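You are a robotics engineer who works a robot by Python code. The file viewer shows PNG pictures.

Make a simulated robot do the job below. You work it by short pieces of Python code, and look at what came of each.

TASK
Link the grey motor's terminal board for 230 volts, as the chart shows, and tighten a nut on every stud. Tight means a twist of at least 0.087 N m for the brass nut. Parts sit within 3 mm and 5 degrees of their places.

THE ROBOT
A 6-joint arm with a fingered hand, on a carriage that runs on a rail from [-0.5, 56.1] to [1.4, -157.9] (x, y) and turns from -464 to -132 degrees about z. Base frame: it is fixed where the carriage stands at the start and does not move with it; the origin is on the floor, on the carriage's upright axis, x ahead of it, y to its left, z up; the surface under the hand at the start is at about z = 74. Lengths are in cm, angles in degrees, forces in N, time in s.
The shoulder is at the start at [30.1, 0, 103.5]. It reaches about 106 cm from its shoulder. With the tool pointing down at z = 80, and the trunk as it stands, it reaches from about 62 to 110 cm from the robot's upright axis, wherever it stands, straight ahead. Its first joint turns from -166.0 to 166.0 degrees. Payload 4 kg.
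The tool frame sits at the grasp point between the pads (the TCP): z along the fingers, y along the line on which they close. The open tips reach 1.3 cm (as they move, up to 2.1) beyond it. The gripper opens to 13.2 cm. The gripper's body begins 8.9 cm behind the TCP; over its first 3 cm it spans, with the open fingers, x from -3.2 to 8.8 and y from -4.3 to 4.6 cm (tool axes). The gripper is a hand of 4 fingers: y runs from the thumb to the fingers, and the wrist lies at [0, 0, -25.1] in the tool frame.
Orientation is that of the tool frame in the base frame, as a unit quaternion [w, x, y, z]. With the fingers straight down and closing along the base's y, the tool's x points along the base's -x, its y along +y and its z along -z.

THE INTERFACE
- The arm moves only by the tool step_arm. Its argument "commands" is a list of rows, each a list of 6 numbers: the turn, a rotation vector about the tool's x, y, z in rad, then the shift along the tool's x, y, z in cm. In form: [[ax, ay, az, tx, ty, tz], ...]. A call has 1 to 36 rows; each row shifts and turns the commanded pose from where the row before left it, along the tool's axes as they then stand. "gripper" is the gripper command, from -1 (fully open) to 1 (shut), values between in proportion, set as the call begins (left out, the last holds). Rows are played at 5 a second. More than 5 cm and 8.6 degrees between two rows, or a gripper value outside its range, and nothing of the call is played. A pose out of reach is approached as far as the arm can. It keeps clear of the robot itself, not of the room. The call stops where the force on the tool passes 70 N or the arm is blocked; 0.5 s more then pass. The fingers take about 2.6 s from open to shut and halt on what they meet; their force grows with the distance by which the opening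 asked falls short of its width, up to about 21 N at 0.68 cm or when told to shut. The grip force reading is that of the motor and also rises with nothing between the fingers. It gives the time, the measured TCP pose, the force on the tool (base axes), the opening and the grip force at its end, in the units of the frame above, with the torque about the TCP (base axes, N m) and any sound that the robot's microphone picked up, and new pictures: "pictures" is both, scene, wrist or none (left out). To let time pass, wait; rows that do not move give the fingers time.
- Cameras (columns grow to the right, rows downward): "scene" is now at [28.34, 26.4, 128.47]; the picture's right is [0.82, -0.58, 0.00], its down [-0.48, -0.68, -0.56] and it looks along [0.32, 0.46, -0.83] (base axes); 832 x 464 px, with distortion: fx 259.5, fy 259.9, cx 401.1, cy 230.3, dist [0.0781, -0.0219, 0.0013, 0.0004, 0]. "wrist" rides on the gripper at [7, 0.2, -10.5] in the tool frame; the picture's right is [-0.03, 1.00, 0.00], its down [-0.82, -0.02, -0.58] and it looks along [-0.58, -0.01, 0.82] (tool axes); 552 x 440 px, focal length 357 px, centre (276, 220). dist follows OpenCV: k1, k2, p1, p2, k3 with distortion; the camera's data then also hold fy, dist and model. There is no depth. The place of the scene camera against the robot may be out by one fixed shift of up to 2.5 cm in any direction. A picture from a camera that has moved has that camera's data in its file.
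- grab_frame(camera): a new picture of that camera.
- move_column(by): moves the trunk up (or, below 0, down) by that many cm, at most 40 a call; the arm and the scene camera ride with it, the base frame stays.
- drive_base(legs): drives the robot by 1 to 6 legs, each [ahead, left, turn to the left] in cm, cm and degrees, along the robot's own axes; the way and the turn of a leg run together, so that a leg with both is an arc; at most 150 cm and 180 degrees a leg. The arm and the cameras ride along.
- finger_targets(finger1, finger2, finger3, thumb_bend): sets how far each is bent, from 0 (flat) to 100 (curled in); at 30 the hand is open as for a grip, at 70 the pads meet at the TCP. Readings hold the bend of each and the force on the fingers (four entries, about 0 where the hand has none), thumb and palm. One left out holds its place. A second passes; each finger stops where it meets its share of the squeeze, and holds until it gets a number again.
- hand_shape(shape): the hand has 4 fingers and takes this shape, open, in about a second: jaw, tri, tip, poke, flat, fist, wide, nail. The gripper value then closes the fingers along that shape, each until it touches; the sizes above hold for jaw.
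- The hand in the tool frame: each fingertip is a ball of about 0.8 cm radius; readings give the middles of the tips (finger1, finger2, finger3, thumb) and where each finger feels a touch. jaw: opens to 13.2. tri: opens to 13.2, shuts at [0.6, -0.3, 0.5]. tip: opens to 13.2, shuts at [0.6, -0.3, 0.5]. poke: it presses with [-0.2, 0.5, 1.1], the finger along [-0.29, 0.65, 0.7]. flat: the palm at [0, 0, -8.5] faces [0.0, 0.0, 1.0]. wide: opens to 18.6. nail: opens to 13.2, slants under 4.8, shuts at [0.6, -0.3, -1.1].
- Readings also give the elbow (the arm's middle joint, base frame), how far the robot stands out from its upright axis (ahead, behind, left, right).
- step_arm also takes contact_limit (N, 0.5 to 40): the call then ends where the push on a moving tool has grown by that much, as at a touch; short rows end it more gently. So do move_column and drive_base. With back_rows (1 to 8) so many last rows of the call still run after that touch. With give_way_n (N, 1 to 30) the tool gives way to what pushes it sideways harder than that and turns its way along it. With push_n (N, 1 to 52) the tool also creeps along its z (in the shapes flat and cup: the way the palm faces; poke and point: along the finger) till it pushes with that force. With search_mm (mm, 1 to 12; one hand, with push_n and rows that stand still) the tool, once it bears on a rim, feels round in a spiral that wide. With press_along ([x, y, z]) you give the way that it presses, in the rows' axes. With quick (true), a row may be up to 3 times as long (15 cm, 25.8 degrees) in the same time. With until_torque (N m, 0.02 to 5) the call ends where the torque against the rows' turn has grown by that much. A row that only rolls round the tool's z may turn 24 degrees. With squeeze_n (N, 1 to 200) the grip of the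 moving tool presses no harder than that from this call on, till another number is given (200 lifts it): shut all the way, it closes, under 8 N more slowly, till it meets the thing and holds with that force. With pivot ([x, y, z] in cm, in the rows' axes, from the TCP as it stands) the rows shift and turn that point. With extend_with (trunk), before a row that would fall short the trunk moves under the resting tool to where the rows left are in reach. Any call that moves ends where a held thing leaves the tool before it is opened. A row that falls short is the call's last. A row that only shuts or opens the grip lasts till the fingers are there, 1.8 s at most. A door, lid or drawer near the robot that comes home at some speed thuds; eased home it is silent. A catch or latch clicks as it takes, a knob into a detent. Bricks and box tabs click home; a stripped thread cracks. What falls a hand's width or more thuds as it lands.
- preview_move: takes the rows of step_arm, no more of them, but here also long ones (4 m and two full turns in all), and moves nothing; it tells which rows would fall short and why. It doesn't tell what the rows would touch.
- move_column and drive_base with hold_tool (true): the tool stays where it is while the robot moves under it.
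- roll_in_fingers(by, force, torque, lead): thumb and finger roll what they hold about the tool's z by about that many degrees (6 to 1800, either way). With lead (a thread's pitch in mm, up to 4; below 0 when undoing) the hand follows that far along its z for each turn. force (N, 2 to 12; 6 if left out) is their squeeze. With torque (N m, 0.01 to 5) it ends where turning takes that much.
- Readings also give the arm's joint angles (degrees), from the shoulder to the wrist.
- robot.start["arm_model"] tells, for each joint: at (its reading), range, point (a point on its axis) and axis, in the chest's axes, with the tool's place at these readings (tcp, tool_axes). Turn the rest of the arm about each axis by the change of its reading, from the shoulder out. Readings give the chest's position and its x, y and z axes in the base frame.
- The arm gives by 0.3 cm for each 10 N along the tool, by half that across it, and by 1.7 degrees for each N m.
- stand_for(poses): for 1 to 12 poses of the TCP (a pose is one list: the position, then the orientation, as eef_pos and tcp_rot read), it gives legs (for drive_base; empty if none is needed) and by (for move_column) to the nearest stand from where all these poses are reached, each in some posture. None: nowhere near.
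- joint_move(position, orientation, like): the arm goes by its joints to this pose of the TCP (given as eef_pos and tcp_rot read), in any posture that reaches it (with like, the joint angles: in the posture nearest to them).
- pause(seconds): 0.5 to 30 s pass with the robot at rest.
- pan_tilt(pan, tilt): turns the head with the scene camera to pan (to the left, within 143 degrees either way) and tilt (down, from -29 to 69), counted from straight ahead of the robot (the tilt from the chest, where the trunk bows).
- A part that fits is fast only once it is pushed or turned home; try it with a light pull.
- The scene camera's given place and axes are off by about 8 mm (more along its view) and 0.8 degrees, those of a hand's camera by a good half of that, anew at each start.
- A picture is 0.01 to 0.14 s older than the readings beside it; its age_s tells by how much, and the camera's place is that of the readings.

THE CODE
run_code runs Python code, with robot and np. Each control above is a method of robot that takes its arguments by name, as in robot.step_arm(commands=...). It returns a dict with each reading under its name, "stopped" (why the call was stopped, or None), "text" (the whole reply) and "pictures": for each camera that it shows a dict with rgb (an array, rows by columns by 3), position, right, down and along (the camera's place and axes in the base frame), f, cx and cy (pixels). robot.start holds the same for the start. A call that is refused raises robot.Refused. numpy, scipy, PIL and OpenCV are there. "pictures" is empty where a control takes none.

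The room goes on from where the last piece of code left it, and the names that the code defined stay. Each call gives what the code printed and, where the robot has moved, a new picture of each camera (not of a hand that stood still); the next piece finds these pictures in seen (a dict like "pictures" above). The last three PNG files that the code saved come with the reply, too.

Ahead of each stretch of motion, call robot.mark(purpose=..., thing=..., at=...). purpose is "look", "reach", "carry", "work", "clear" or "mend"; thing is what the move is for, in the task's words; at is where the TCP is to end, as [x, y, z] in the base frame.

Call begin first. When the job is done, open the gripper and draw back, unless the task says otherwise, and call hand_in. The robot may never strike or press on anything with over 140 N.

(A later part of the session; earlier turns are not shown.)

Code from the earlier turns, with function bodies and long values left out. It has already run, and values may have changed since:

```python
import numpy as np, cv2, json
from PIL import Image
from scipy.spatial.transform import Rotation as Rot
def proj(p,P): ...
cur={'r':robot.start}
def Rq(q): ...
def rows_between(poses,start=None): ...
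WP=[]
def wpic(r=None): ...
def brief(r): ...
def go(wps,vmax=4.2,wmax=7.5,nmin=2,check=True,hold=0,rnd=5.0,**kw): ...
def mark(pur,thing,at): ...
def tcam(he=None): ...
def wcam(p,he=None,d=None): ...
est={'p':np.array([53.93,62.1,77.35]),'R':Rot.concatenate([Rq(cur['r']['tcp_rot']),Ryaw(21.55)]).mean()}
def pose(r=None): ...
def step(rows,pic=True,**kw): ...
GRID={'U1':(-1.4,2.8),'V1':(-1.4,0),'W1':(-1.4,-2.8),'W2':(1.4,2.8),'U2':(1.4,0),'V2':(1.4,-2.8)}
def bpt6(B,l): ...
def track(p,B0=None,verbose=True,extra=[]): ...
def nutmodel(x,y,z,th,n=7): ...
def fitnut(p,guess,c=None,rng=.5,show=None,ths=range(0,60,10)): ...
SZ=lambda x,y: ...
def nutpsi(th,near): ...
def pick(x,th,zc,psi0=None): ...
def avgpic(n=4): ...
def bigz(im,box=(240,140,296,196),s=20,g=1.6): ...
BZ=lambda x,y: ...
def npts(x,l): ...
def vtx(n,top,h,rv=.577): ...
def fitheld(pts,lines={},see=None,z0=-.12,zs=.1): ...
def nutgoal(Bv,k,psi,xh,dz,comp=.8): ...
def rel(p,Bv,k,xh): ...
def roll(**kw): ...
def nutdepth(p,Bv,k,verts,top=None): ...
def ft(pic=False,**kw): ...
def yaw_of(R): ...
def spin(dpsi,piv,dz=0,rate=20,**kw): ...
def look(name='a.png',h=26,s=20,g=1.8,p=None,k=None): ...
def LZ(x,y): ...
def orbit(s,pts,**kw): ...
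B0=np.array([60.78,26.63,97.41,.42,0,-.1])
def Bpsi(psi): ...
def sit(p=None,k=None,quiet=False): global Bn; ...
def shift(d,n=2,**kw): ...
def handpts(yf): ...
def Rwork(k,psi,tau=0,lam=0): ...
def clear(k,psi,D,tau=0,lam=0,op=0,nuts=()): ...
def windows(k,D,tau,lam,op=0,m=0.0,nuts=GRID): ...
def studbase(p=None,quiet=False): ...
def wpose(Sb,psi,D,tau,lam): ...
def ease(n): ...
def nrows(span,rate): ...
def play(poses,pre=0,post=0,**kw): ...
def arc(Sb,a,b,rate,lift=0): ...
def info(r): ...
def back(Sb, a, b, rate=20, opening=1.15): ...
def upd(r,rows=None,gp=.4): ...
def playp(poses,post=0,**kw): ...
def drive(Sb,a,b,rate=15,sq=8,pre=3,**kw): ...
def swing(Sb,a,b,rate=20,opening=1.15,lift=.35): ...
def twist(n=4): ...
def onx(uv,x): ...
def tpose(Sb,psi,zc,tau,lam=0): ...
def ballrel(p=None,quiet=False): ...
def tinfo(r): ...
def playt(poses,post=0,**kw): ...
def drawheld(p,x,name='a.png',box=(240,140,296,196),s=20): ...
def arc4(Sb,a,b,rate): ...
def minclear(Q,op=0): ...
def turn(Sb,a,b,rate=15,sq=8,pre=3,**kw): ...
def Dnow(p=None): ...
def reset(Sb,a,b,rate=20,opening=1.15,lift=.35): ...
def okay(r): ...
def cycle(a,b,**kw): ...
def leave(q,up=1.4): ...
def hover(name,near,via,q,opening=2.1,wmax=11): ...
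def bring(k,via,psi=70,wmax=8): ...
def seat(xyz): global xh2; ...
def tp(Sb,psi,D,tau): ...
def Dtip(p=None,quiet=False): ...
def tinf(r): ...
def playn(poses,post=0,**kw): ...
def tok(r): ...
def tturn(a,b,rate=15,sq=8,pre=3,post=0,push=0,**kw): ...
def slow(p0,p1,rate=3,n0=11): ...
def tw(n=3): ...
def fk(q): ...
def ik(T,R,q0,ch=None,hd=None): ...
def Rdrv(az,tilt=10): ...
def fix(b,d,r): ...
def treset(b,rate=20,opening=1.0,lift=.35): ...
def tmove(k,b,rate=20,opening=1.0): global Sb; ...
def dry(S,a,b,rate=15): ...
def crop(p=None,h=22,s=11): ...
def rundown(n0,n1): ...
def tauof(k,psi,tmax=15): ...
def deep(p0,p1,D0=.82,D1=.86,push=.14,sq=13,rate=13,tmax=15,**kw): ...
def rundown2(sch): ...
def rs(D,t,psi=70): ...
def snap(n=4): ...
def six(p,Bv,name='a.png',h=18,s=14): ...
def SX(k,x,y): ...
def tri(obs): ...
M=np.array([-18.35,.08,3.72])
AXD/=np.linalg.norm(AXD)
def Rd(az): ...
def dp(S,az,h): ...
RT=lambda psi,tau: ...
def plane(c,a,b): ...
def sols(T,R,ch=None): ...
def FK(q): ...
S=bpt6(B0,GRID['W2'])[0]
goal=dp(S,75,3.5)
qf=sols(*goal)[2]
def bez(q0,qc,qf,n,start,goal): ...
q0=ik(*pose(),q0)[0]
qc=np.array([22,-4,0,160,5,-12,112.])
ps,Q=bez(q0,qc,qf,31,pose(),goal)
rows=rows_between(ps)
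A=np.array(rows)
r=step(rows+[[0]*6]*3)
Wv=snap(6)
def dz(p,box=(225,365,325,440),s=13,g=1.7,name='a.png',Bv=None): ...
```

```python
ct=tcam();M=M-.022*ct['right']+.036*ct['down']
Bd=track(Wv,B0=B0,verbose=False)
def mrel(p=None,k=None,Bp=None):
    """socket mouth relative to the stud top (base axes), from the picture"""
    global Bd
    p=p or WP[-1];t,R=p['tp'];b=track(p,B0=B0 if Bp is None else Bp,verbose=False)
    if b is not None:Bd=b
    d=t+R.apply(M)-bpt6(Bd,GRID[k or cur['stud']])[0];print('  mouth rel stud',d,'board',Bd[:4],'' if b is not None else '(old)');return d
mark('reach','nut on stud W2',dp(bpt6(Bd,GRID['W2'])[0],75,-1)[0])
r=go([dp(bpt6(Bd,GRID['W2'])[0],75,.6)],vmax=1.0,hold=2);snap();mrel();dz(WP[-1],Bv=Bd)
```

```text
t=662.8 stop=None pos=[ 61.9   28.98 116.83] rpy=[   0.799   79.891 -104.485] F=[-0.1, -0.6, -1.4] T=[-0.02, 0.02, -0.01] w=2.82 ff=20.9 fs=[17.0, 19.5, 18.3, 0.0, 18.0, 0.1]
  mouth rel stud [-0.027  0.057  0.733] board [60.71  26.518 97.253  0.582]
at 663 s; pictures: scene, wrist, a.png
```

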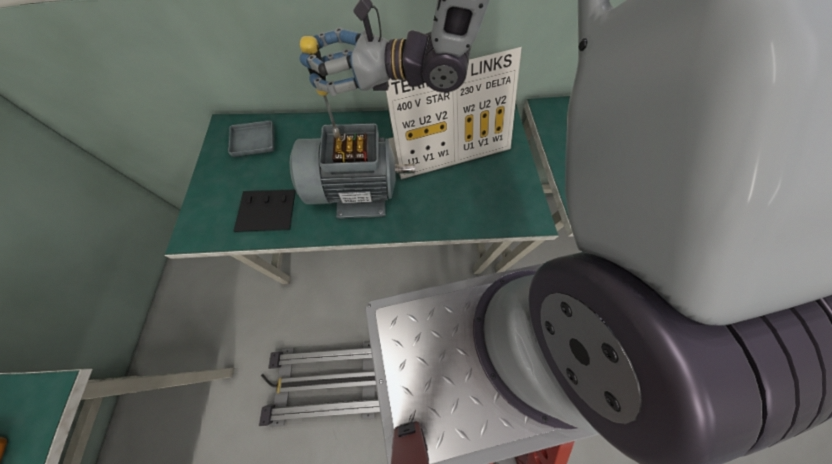

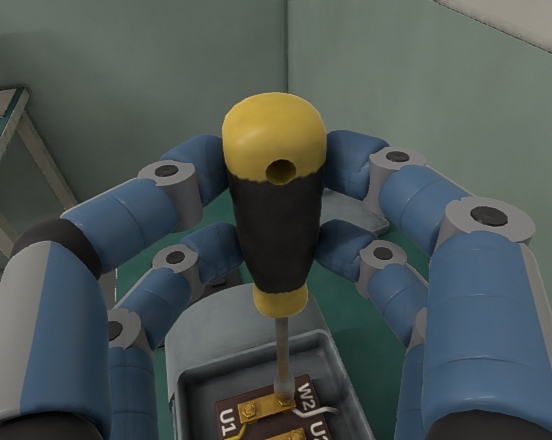

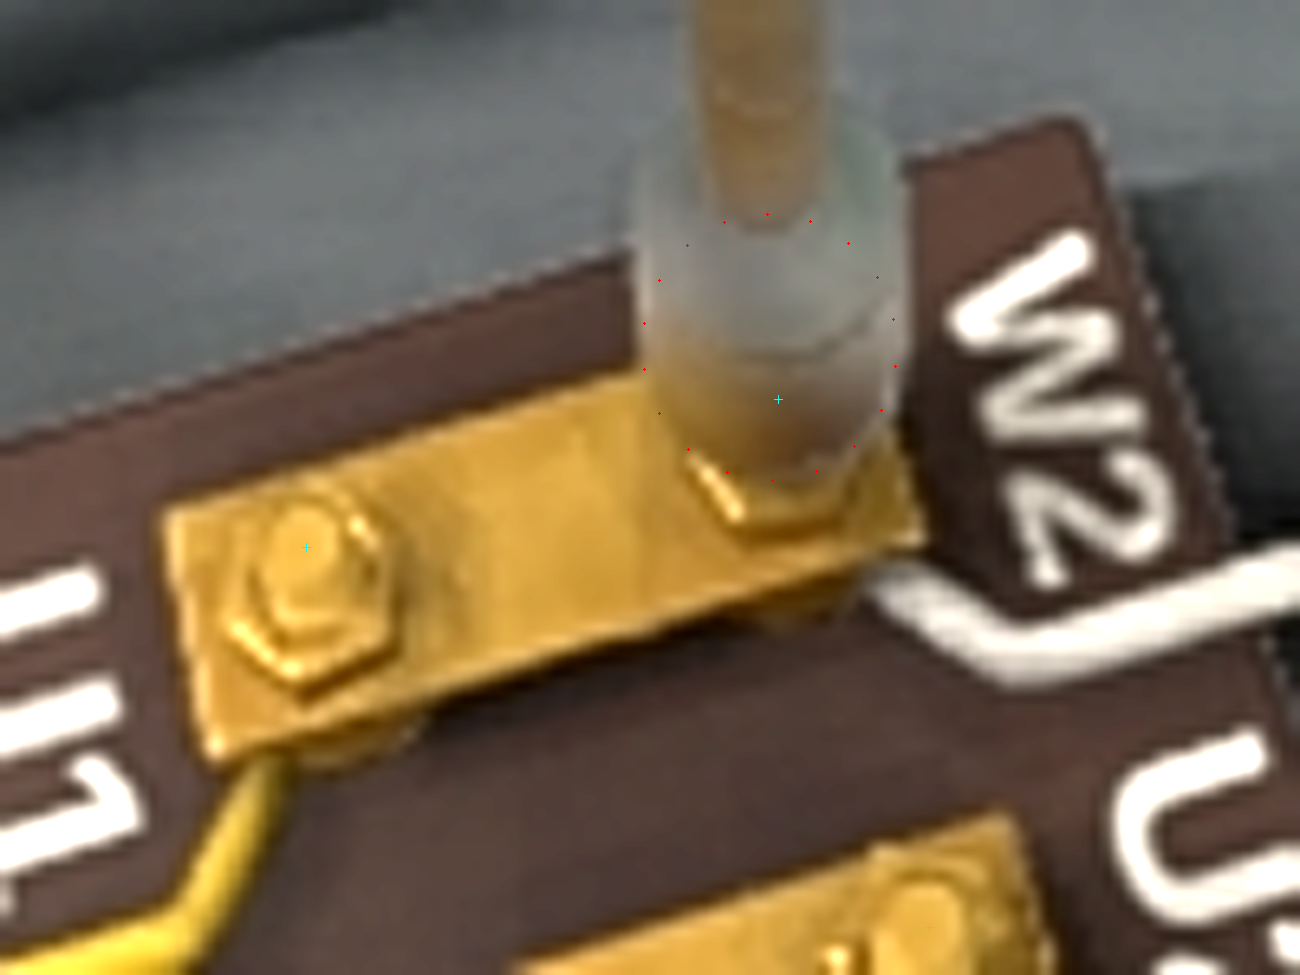

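```python
import inspect
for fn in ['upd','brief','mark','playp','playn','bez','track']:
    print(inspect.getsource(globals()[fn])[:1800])
print(M,AXD,GRID)
w=snap(4);mrel(w);dz(w,Bv=Bd)
Image.fromarray(w['rgb']).resize((1104,880),Image.BICUBIC).save('b.png')
```

```text
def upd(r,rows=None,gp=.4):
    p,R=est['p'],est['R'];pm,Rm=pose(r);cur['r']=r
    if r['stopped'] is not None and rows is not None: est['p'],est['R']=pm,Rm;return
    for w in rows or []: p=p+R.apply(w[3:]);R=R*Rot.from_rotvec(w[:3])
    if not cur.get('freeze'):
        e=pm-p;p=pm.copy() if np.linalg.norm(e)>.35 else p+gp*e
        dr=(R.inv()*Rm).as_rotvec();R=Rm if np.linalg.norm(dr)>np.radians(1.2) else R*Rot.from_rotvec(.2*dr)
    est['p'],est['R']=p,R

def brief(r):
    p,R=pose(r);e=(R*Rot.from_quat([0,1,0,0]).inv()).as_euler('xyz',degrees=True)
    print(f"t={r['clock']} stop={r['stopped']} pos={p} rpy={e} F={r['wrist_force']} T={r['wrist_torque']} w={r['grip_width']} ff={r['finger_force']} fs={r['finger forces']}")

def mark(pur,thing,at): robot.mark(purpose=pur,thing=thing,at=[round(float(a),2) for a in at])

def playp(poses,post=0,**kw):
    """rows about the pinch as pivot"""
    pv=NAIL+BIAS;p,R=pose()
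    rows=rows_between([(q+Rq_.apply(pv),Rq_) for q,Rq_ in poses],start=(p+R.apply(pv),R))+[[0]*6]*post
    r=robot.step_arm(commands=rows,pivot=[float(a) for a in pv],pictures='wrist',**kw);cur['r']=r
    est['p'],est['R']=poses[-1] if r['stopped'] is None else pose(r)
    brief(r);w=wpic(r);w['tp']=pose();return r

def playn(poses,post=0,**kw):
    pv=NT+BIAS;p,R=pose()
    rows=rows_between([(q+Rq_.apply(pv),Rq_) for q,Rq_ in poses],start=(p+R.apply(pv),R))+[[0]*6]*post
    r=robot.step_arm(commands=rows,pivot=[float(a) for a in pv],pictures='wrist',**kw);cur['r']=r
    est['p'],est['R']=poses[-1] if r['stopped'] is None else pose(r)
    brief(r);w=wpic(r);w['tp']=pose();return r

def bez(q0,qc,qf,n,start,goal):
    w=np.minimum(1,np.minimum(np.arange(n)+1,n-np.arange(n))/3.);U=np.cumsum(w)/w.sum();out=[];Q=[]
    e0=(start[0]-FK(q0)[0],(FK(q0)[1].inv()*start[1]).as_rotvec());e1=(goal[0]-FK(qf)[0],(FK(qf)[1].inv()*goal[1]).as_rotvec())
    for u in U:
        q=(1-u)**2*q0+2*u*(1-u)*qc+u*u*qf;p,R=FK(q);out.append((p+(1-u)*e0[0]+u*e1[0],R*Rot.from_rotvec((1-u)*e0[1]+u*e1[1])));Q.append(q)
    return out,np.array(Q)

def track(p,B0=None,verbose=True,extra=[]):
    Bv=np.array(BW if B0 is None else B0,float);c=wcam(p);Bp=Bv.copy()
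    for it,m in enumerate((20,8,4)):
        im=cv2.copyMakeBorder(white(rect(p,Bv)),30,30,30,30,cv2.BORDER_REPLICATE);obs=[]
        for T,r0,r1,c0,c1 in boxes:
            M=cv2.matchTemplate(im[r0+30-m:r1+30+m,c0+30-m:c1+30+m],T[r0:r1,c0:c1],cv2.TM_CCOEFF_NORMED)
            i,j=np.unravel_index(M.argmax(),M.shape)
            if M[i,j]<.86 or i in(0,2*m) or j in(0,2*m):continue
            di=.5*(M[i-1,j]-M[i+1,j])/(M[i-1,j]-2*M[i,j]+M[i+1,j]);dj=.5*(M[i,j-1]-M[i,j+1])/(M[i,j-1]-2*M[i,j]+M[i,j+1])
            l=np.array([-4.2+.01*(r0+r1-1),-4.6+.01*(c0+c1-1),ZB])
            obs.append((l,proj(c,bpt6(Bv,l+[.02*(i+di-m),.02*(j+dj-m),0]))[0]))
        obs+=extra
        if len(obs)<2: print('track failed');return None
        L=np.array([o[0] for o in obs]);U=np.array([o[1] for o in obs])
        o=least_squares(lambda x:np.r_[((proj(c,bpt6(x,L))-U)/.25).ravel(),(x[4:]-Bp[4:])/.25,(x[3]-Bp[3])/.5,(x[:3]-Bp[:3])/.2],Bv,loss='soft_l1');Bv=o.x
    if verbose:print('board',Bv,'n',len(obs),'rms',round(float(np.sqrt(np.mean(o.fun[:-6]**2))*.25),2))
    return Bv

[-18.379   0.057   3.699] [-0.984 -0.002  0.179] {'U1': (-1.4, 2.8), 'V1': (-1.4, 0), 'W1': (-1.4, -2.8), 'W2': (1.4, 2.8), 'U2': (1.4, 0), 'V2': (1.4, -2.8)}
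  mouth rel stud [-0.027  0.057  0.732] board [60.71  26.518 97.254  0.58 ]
at 663 s; pictures: a.png, b.png
```

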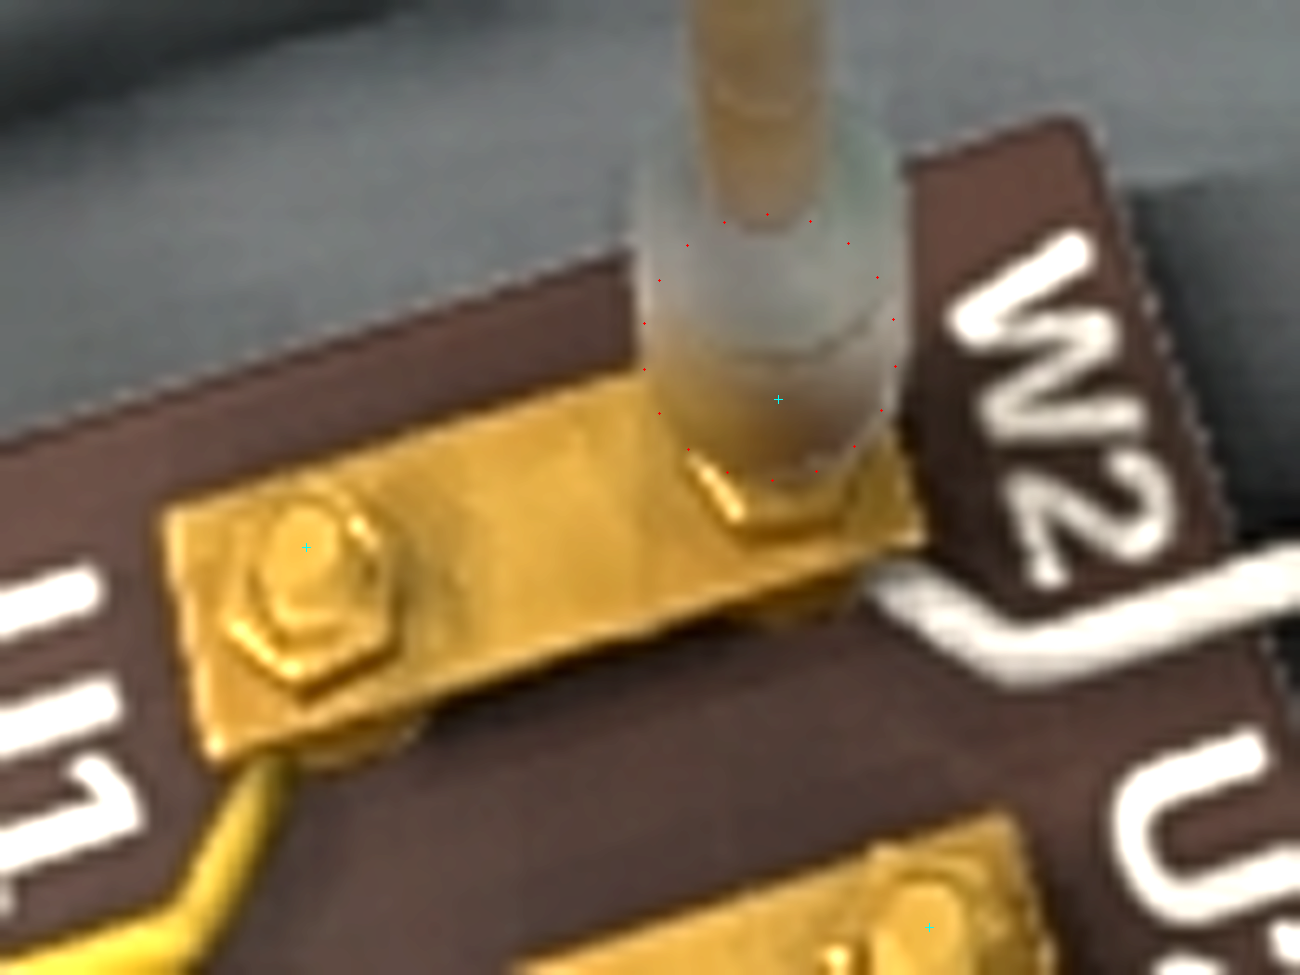

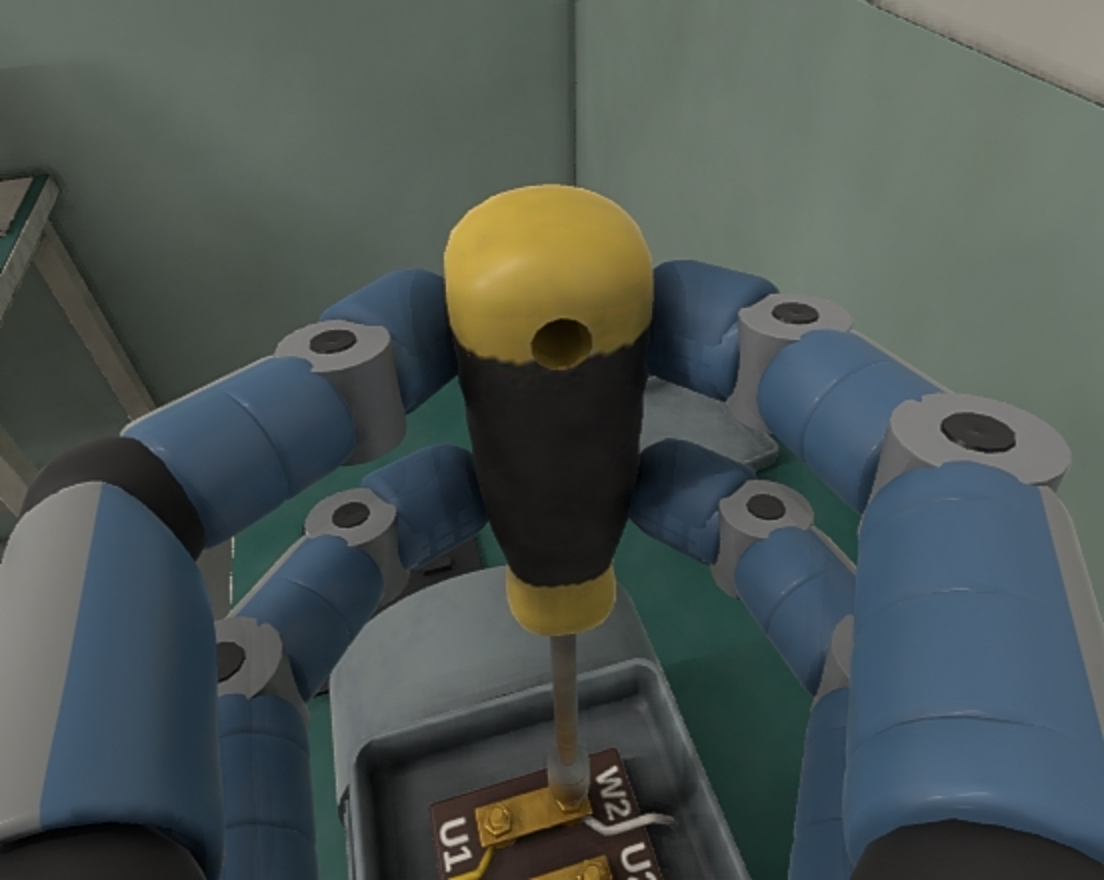

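```python
def mouth(pr=None):
    p,R=pr or pose();return p+R.apply(M)
def azof(R):
    z=R.apply([0,0,1]);return float(np.degrees(np.arctan2(z[1],z[0])))
def playm(poses,post=0,pre=0,**kw):
    """rows about the socket's mouth as pivot"""
    p,R=pose()
    rows=[[0]*6]*pre+rows_between([(q+Rq_.apply(M),Rq_) for q,Rq_ in poses],start=(p+R.apply(M),R))+[[0]*6]*post
    r=robot.step_arm(commands=rows,pivot=[float(a) for a in M],pictures='wrist',**kw);cur['r']=r
    est['p'],est['R']=poses[-1] if r['stopped'] is None and 'push_n' not in kw else pose(r)
    brief(r);w=wpic(r);w['tp']=pose();return r
p,R=pose();S=bpt6(Bd,GRID['W2'])[0];print(S,mouth())
mark('work','nut driver onto the nut on W2',p+[0,0,-1.7])
tg=[(p+np.array([.015,-.03,0])*min(1,(i+1)/2)+[0,0,-d],R) for i,d in enumerate([.3,.6,.85,1.05,1.25,1.45,1.6,1.75])]
r=play(tg,contact_limit=2.5)
print(r['text'][:400])
w=snap(4);mrel(w);dz(w,Bv=Bd)
```

```text
[62.082 29.332 97.255] [62.055 29.389 97.987]
t=664.4 stop=stopped in row 6: the force on the tool changed by as much as was asked; the commanded pose now lies on the row's line, as far along as the tool got pos=[ 61.92  28.96 115.74] rpy=[   0.864   79.882 -104.55 ] F=[-0.2, 0.6, 0.6] T=[0.0, 0.01, 0.02] w=2.82 ff=21.3 fs=[17.4, 19.4, 18.4, 0.1, 18.3, 0.1]
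clock: 664.4
eef_pos: [61.92, 28.96, 115.74]
tcp_rot: [-0.388, 0.609, 0.465, 0.511]
wrist_force: [-0.2, 0.6, 0.6]
wrist_torque: [0.0, 0.01, 0.02]
grip_width: 2.82
finger_force: 21.3
shape: jaw
bend: [63.0, 62.0, 64.0, 62.0]
finger forces: [17.4, 19.4, 18.4, 0.1, 18.3, 0.1]
fingertips: [[1.78, 2.12, 0.41], [-1.87, 2.22, 0.45], [-1.83, -1.89, 0.53], [1.91, -1.87, 0.37]]
touch: [[1.61, 1.66, 0.4], [-
  mouth rel stud [-0.024  0.07  -0.169] board [60.771 26.454 97.165  0.276]
at 664 s; pictures: scene, wrist, a.png
```

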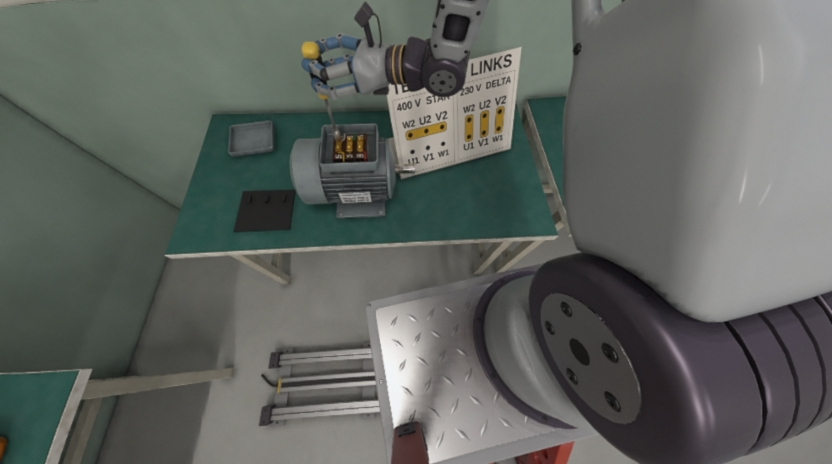

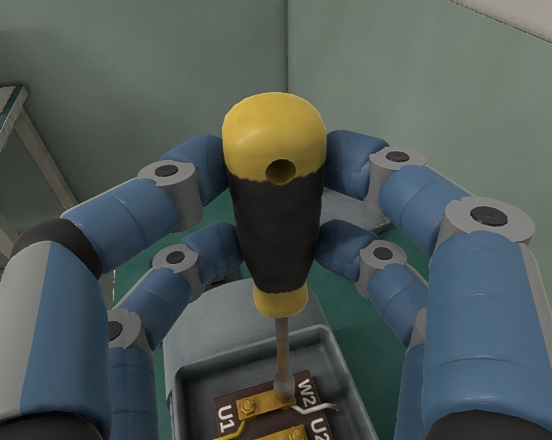

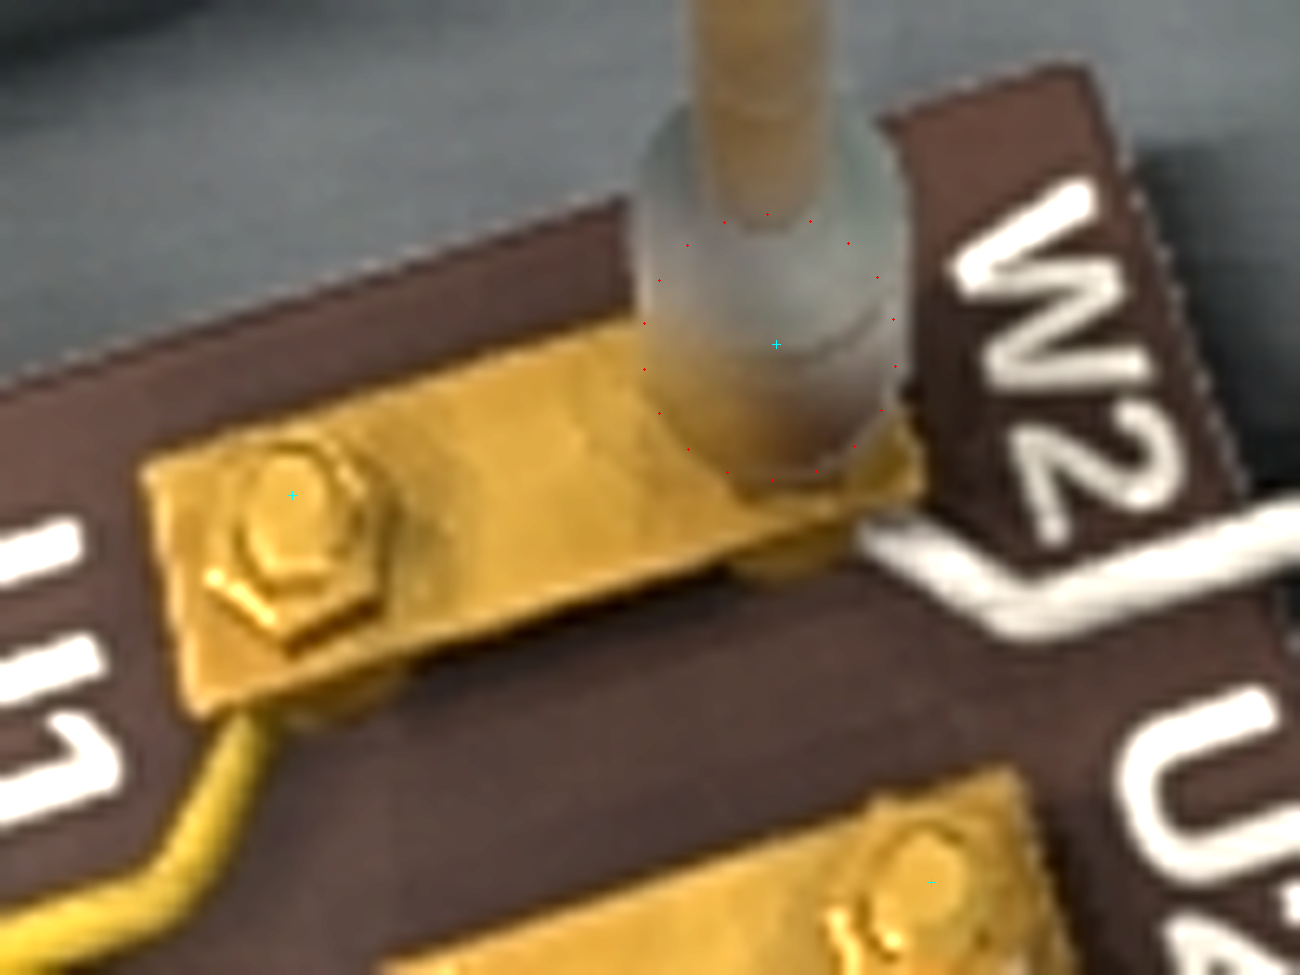

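```python
def tq(n=3):
    rs=[robot.grab_frame(camera='wrist') for i in range(n)]
    return rs
r=robot.grab_frame(camera='wrist');print([k for k in r.keys()])
def turn(da,rate=4.,post=0,pre=0,Mp=None,**kw):
    p,R=pose();m0=mouth() if Mp is None else np.array(Mp);n=nrows(da,rate);ps=[];ms=mouth()
    for i,u in enumerate(ease(n)):
        Rn=Rot.from_euler('z',da*u,degrees=True)*R;m=ms+(m0-ms)*min(1,(i+1)/3);ps.append((m-Rn.apply(M),Rn))
    r=playm(ps,post=post,pre=pre,**kw);print('  az',round(azof(pose(r)[1]),1),'mouth',mouth(pose(r)),'mean',r.get('mean force'));return r
print(mouth(),azof(pose()[1]))
m=mouth();mark('work','tighten the nut on W2 with the nut driver',dp(m,15,-.4)[0])
r=turn(-60,rate=4,push_n=3,press_along=[float(a) for a in AXD],until_torque=.12)
print(r['text'][:300])
w=snap(4);mrel(w);dz(w,Bv=Bd)
```

```text
['stopped', 'text', 'taken', 'pictures']
[62.133 29.33  96.997] 74.57266679009355
t=668.1 stop=stopped in row 12: the torque grew by the amount asked; the commanded pose is now the measured one pos=[ 61.61  29.51 115.59] rpy=[   2.6     79.688 -139.165] F=[0.0, 0.0, -0.3] T=[-0.06, 0.0, -0.03] w=2.8 ff=21.3 fs=[17.0, 20.0, 18.3, 0.0, 17.0, 0.0]
  az 38.2 mouth [62.017 29.564 96.847] mean None
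clock: 668.1
eef_pos: [61.61, 29.51, 115.59]
tcp_rot: [-0.207, 0.724, 0.254, 0.606]
wrist_force: [0.0, 0.0, -0.3]
wrist_torque: [-0.06, 0.0, -0.03]
grip_width: 2.8
finger_force: 21.3
shape: jaw
bend: [63.0, 62.0, 64.0, 62.0]
finger forces: [17.0, 20.0, 18.3, 0.0, 17.0, 0.0]
fingertips: [[1.75, 1.95,
  mouth rel stud [-0.144  0.126 -0.506] board [60.785 26.627 97.351  0.497]
at 668 s; pictures: scene, wrist, a.png
```

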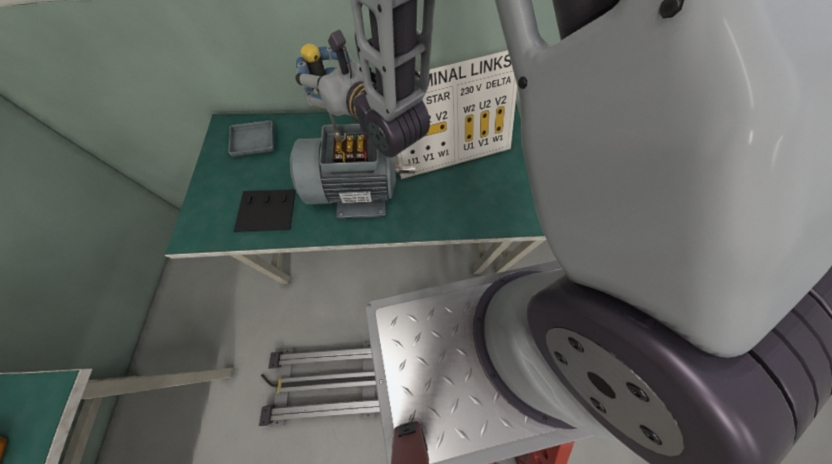

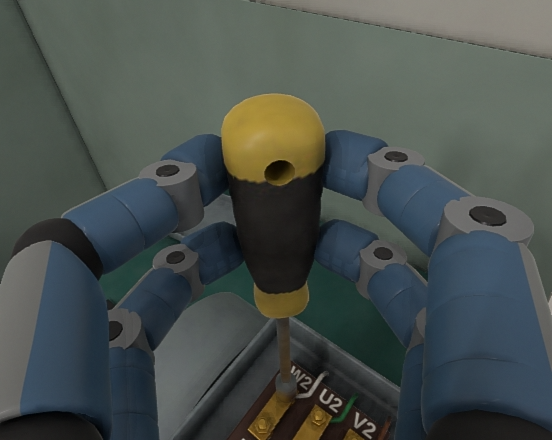

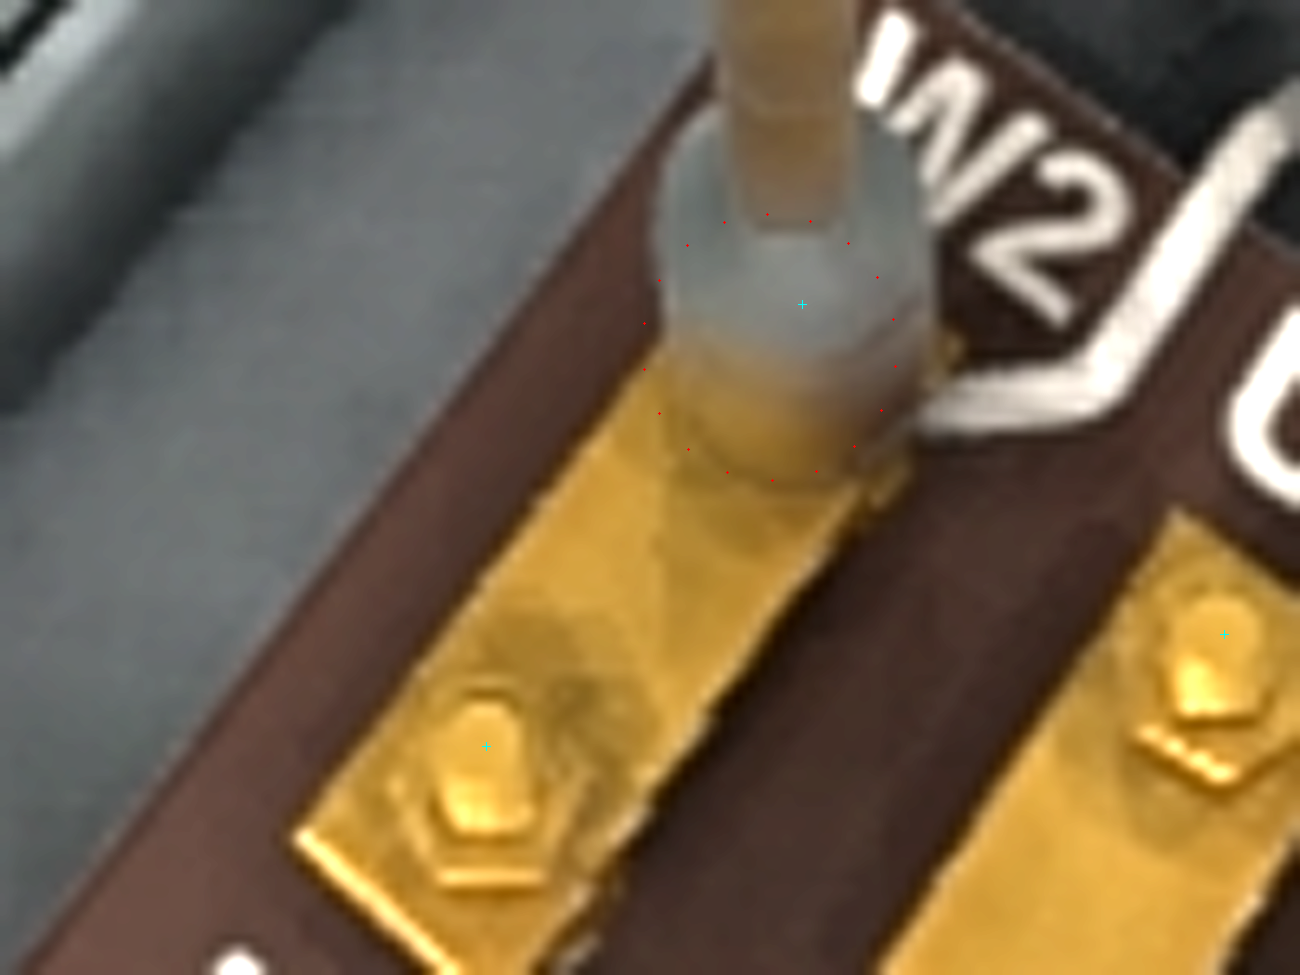

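```python
def feel(n=3,s=.5):
    rs=[robot.pause(seconds=s) for i in range(n)]
    F=np.mean([r['mean force'] if 'mean force' in r else r['wrist_force'] for r in rs],0);T=np.array([r['wrist_torque'] for r in rs]);P=np.mean([r['eef_pos'] for r in rs],0)
    print('F',F,'T',T.mean(0),'Tz',T[:,2],'P',P,'tips',rs[-1]['fingertips'],'touch',rs[-1]['touch']);return rs
rs=feel(3);print([k for k in rs[0].keys()])
a=WP[-1]['rgb'];b=[w for w in WP[-6:]]
print(len(WP))
ims=[WP[-5]['rgb'],WP[-3]['rgb'],WP[-1]['rgb']]
Image.fromarray(np.hstack([bigz(i,(210,80,340,420),3,1.5) for i in ims])).save('b.png')
```

```text
F [-0.22  -0.023 -0.86 ] T [-0.02   0.023 -0.017] Tz [ 0.   -0.03 -0.02] P [ 61.69  29.28 115.49] tips [[1.75, 1.95, 0.39], [-1.87, 2.22, 0.45], [-1.83, -1.89, 0.53], [1.91, -1.87, 0.37]] touch [[1.49, 1.72, 0.34], [-1.85, 1.68, 0.56], [-1.77, -1.42, 0.49], [1.48, -1.46, 0.5]]
['stopped', 'text', 'clock', 'eef_pos', 'tcp_rot', 'wrist_force', 'mean force', 'wrist_torque', 'grip_width', 'finger_force', 'shape', 'bend', 'finger forces', 'fingertips', 'touch', 'joint angles', 'elbow', 'trunk travel left (down, up)', 'robot x, y, heading', 'stands out', 'chest position', 'chest axes', 'head pan, tilt', 'pictures']
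194
at 670 s; pictures: scene, wrist, b.png
```

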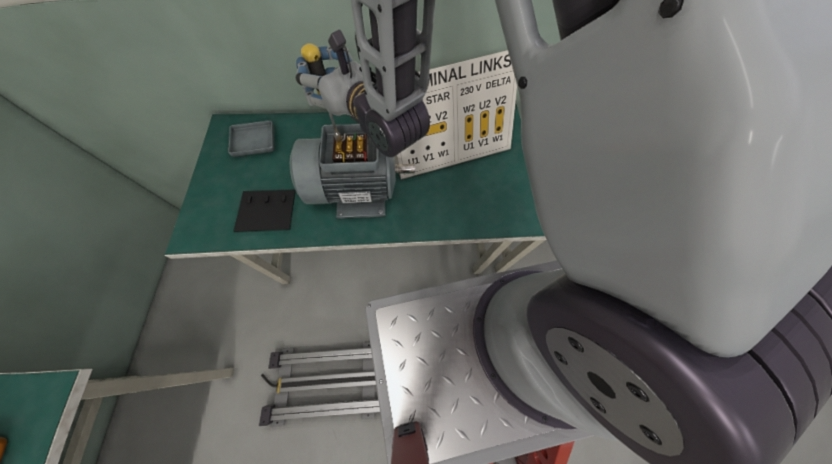

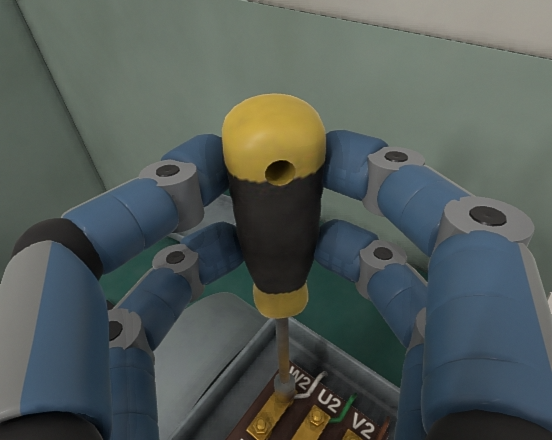

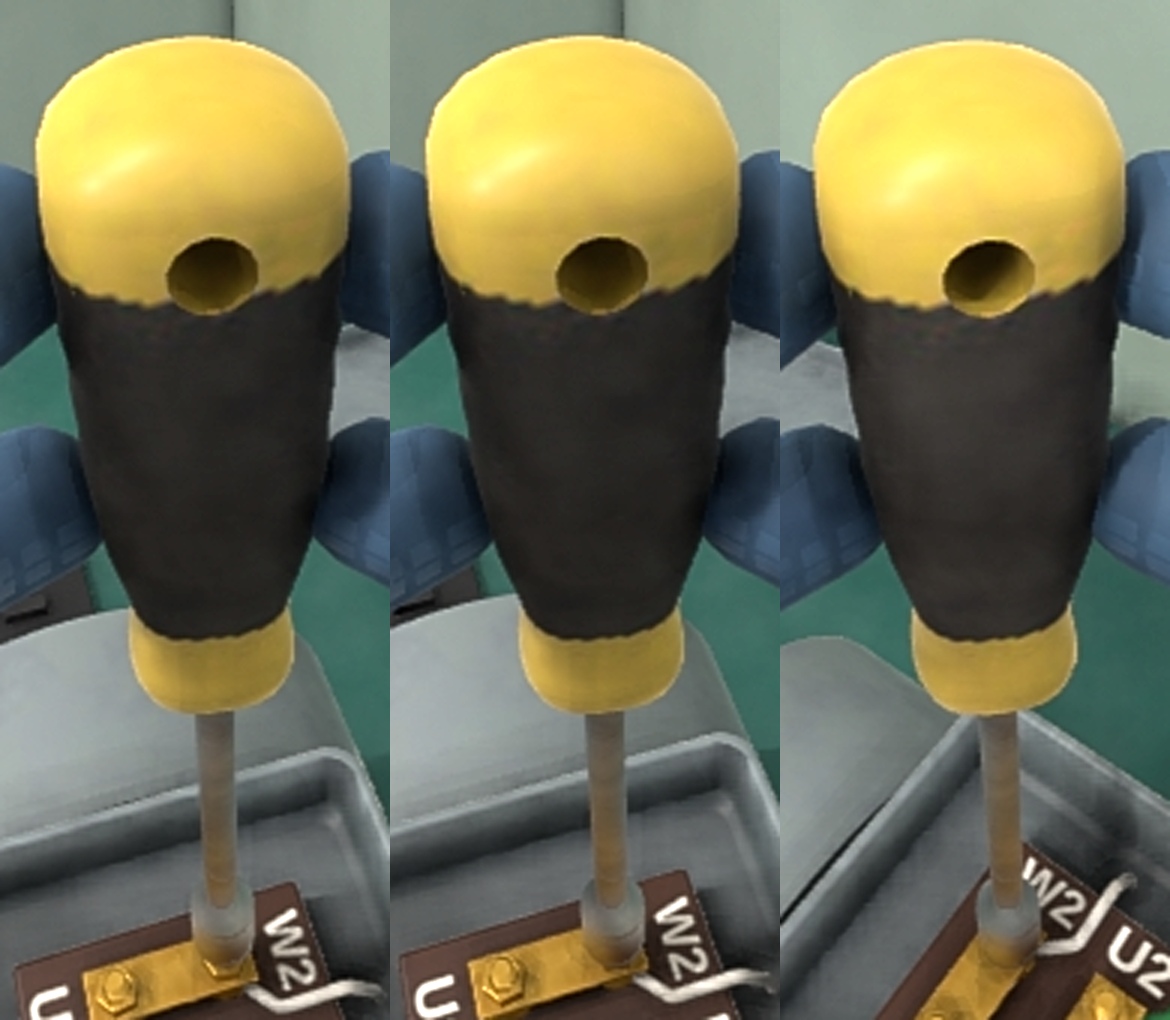

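```python
M0=M.copy();AXD0=AXD.copy()
M=M+np.array([0,.17,0]);AXD=AXD+np.array([0,.008,0]);AXD/=np.linalg.norm(AXD)
est['p']=np.mean([r['eef_pos'] for r in rs],0);est['R']=Rot.concatenate([Rq(r['tcp_rot']) for r in rs]).mean()
p,R=pose();print(mouth(),R.apply(AXD))
r=play([(p+[0,0,-d],R) for d in (.12,.24,.34)],contact_limit=2.5)
w=snap(4);mrel(w);dz(w,Bv=Bd)
```

```text
[62.193 29.206 96.748] [ 0.008 -0.011 -1.   ]
t=670.8 stop=stopped in row 3: the force on the tool changed by as much as was asked; the commanded pose now lies on the row's line, as far along as the tool got pos=[ 61.7   29.37 115.48] rpy=[   2.448   79.62  -139.344] F=[0.1, -0.1, -0.2] T=[0.0, 0.05, -0.02] w=2.8 ff=20.7 fs=[17.4, 19.7, 18.7, 0.1, 17.0, 0.1]
  mouth rel stud [ 0.048 -0.08  -0.591] board [60.767 26.55  97.327  0.516]
at 671 s; pictures: scene, wrist, a.png
```

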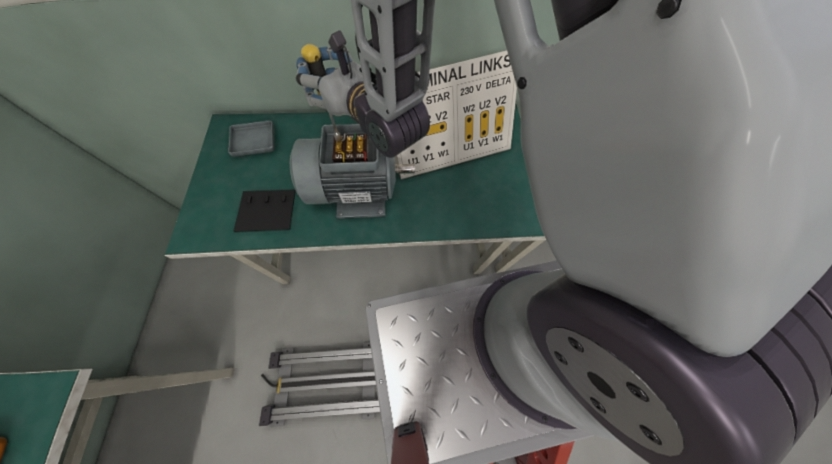

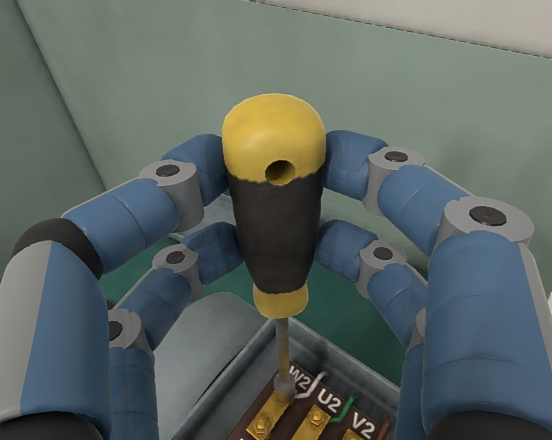

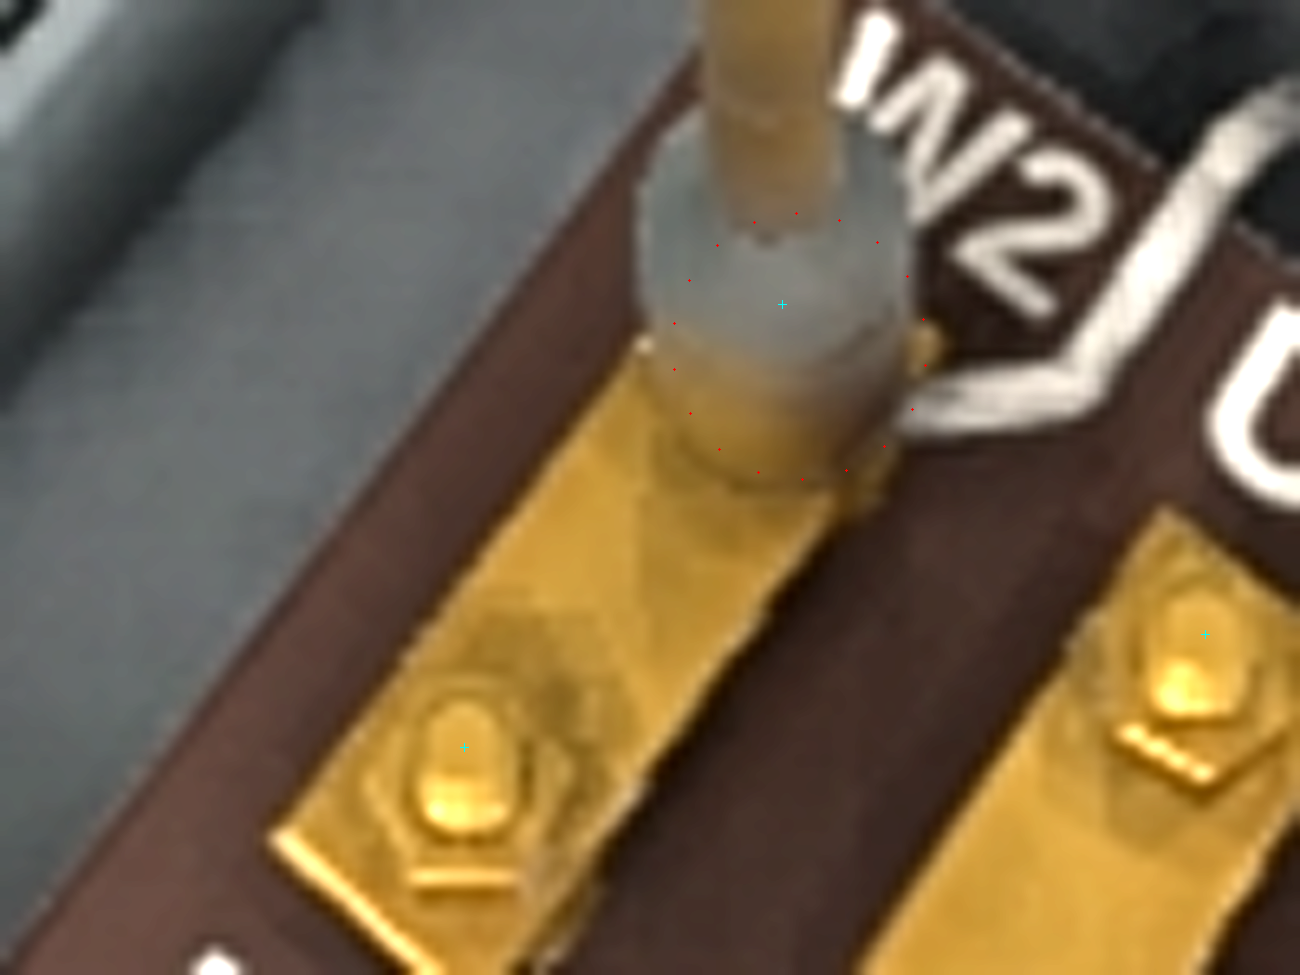

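```python
M=M0+np.array([0,.03,0]);AXD=AXD0.copy()
rs=feel(2)
est['p']=np.mean([r['eef_pos'] for r in rs]+[cur['r']['eef_pos']],0);est['R']=Rot.concatenate([Rq(r['tcp_rot']) for r in rs+[cur['r']]]).mean()
w=snap(2);d=mrel(w);az0=azof(pose()[1]);print(az0)
r=turn(-50,rate=2.5,until_torque=.16)
w=snap(4);mrel(w);dz(w,Bv=Bd)
```

```text
F [ 0.065 -0.26   0.865] T [-0.005 -0.015  0.   ] Tz [ 0.01 -0.01] P [ 61.7   29.37 115.48] tips [[1.75, 1.95, 0.39], [-1.87, 2.22, 0.45], [-1.83, -1.89, 0.53], [1.91, -1.87, 0.37]] touch [[1.45, 1.73, 0.43], [-1.72, 1.76, 0.54], [-1.87, -1.43, 0.47], [1.5, -1.52, 0.52]]
  mouth rel stud [-0.041  0.027 -0.592] board [60.769 26.553 97.328  0.523] 
38.1669996068559
t=673.0 stop=stopped in row 4: the torque grew by the amount asked; the commanded pose is now the measured one pos=[ 61.58  29.51 115.49] rpy=[   2.338   79.579 -143.211] F=[-0.4, 0.4, -0.5] T=[-0.03, 0.0, 0.0] w=2.83 ff=20.9 fs=[16.3, 20.7, 18.0, 0.0, 21.0, 0.1]
  az 34.4 mouth [61.969 29.504 96.746] mean None
  mouth rel stud [-0.049 -0.016 -0.562] board [60.645 26.706 97.306  0.548]
at 673 s; pictures: scene, wrist, a.png
```

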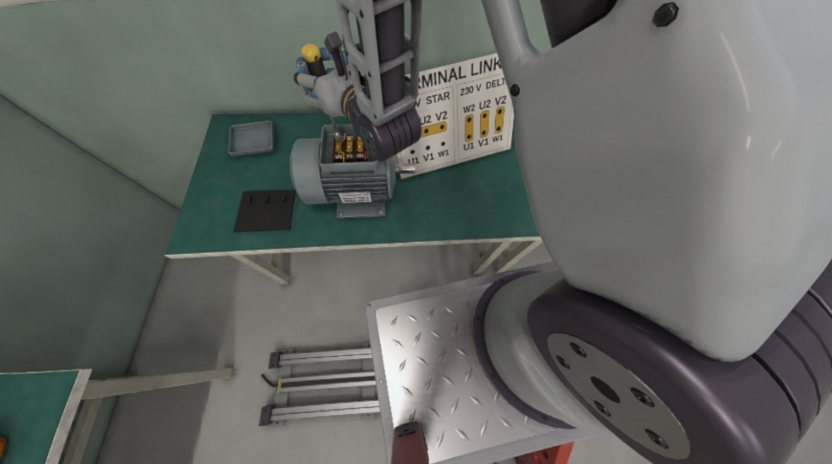

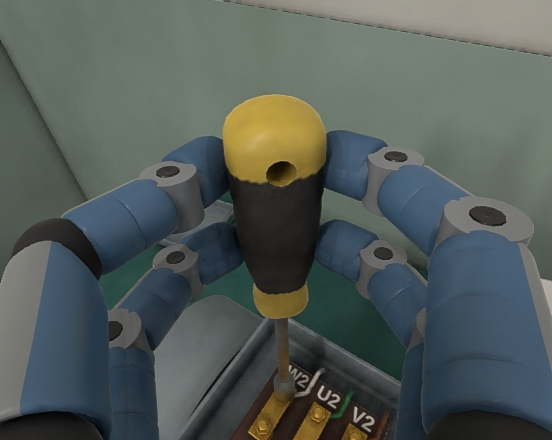

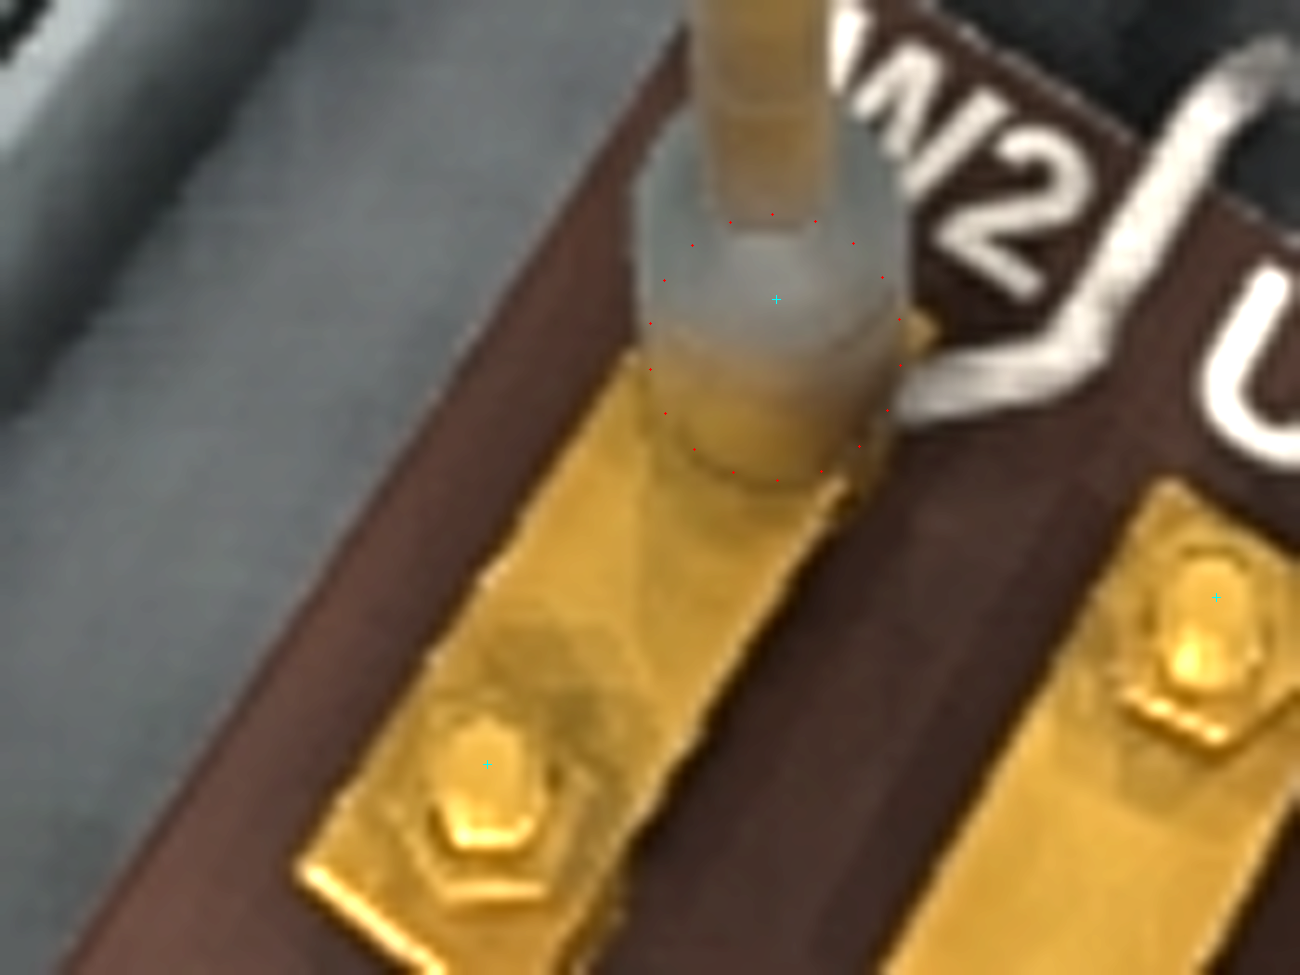

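```python
r=turn(-4.5,rate=1.6)
rs=feel(3)
w=snap(3);mrel(w)
ims=[WP[-8]['rgb'],WP[-3]['rgb'],WP[-1]['rgb']]
Image.fromarray(np.hstack([bigz(i,(210,80,340,420),3,1.5) for i in ims])).save('b.png')
```

```text
t=674.4 stop=None pos=[ 61.62  29.36 115.55] rpy=[   1.205   79.52  -148.827] F=[0.0, 0.0, -1.0] T=[0.03, 0.01, 0.09] w=2.82 ff=20.4 fs=[16.5, 20.5, 18.3, 0.1, 21.6, 0.0]
  az 29.9 mouth [61.955 29.37  96.805] mean None
F [-0.313 -0.157  0.177] T [-0.003  0.003  0.1  ] Tz [0.08 0.11 0.11] P [ 61.61  29.37 115.55] tips [[1.75, 1.95, 0.39], [-1.87, 2.22, 0.45], [-1.81, -1.88, 0.43], [1.76, -1.81, 0.44]] touch [[1.53, 1.71, 0.44], [-1.78, 1.77, 0.5], [-1.76, -1.36, 0.55], [1.48, -1.51, 0.45]]
  mouth rel stud [-0.11  -0.037 -0.565] board [60.699 26.731 97.31   0.406]
at 676 s; pictures: scene, wrist, b.png
```

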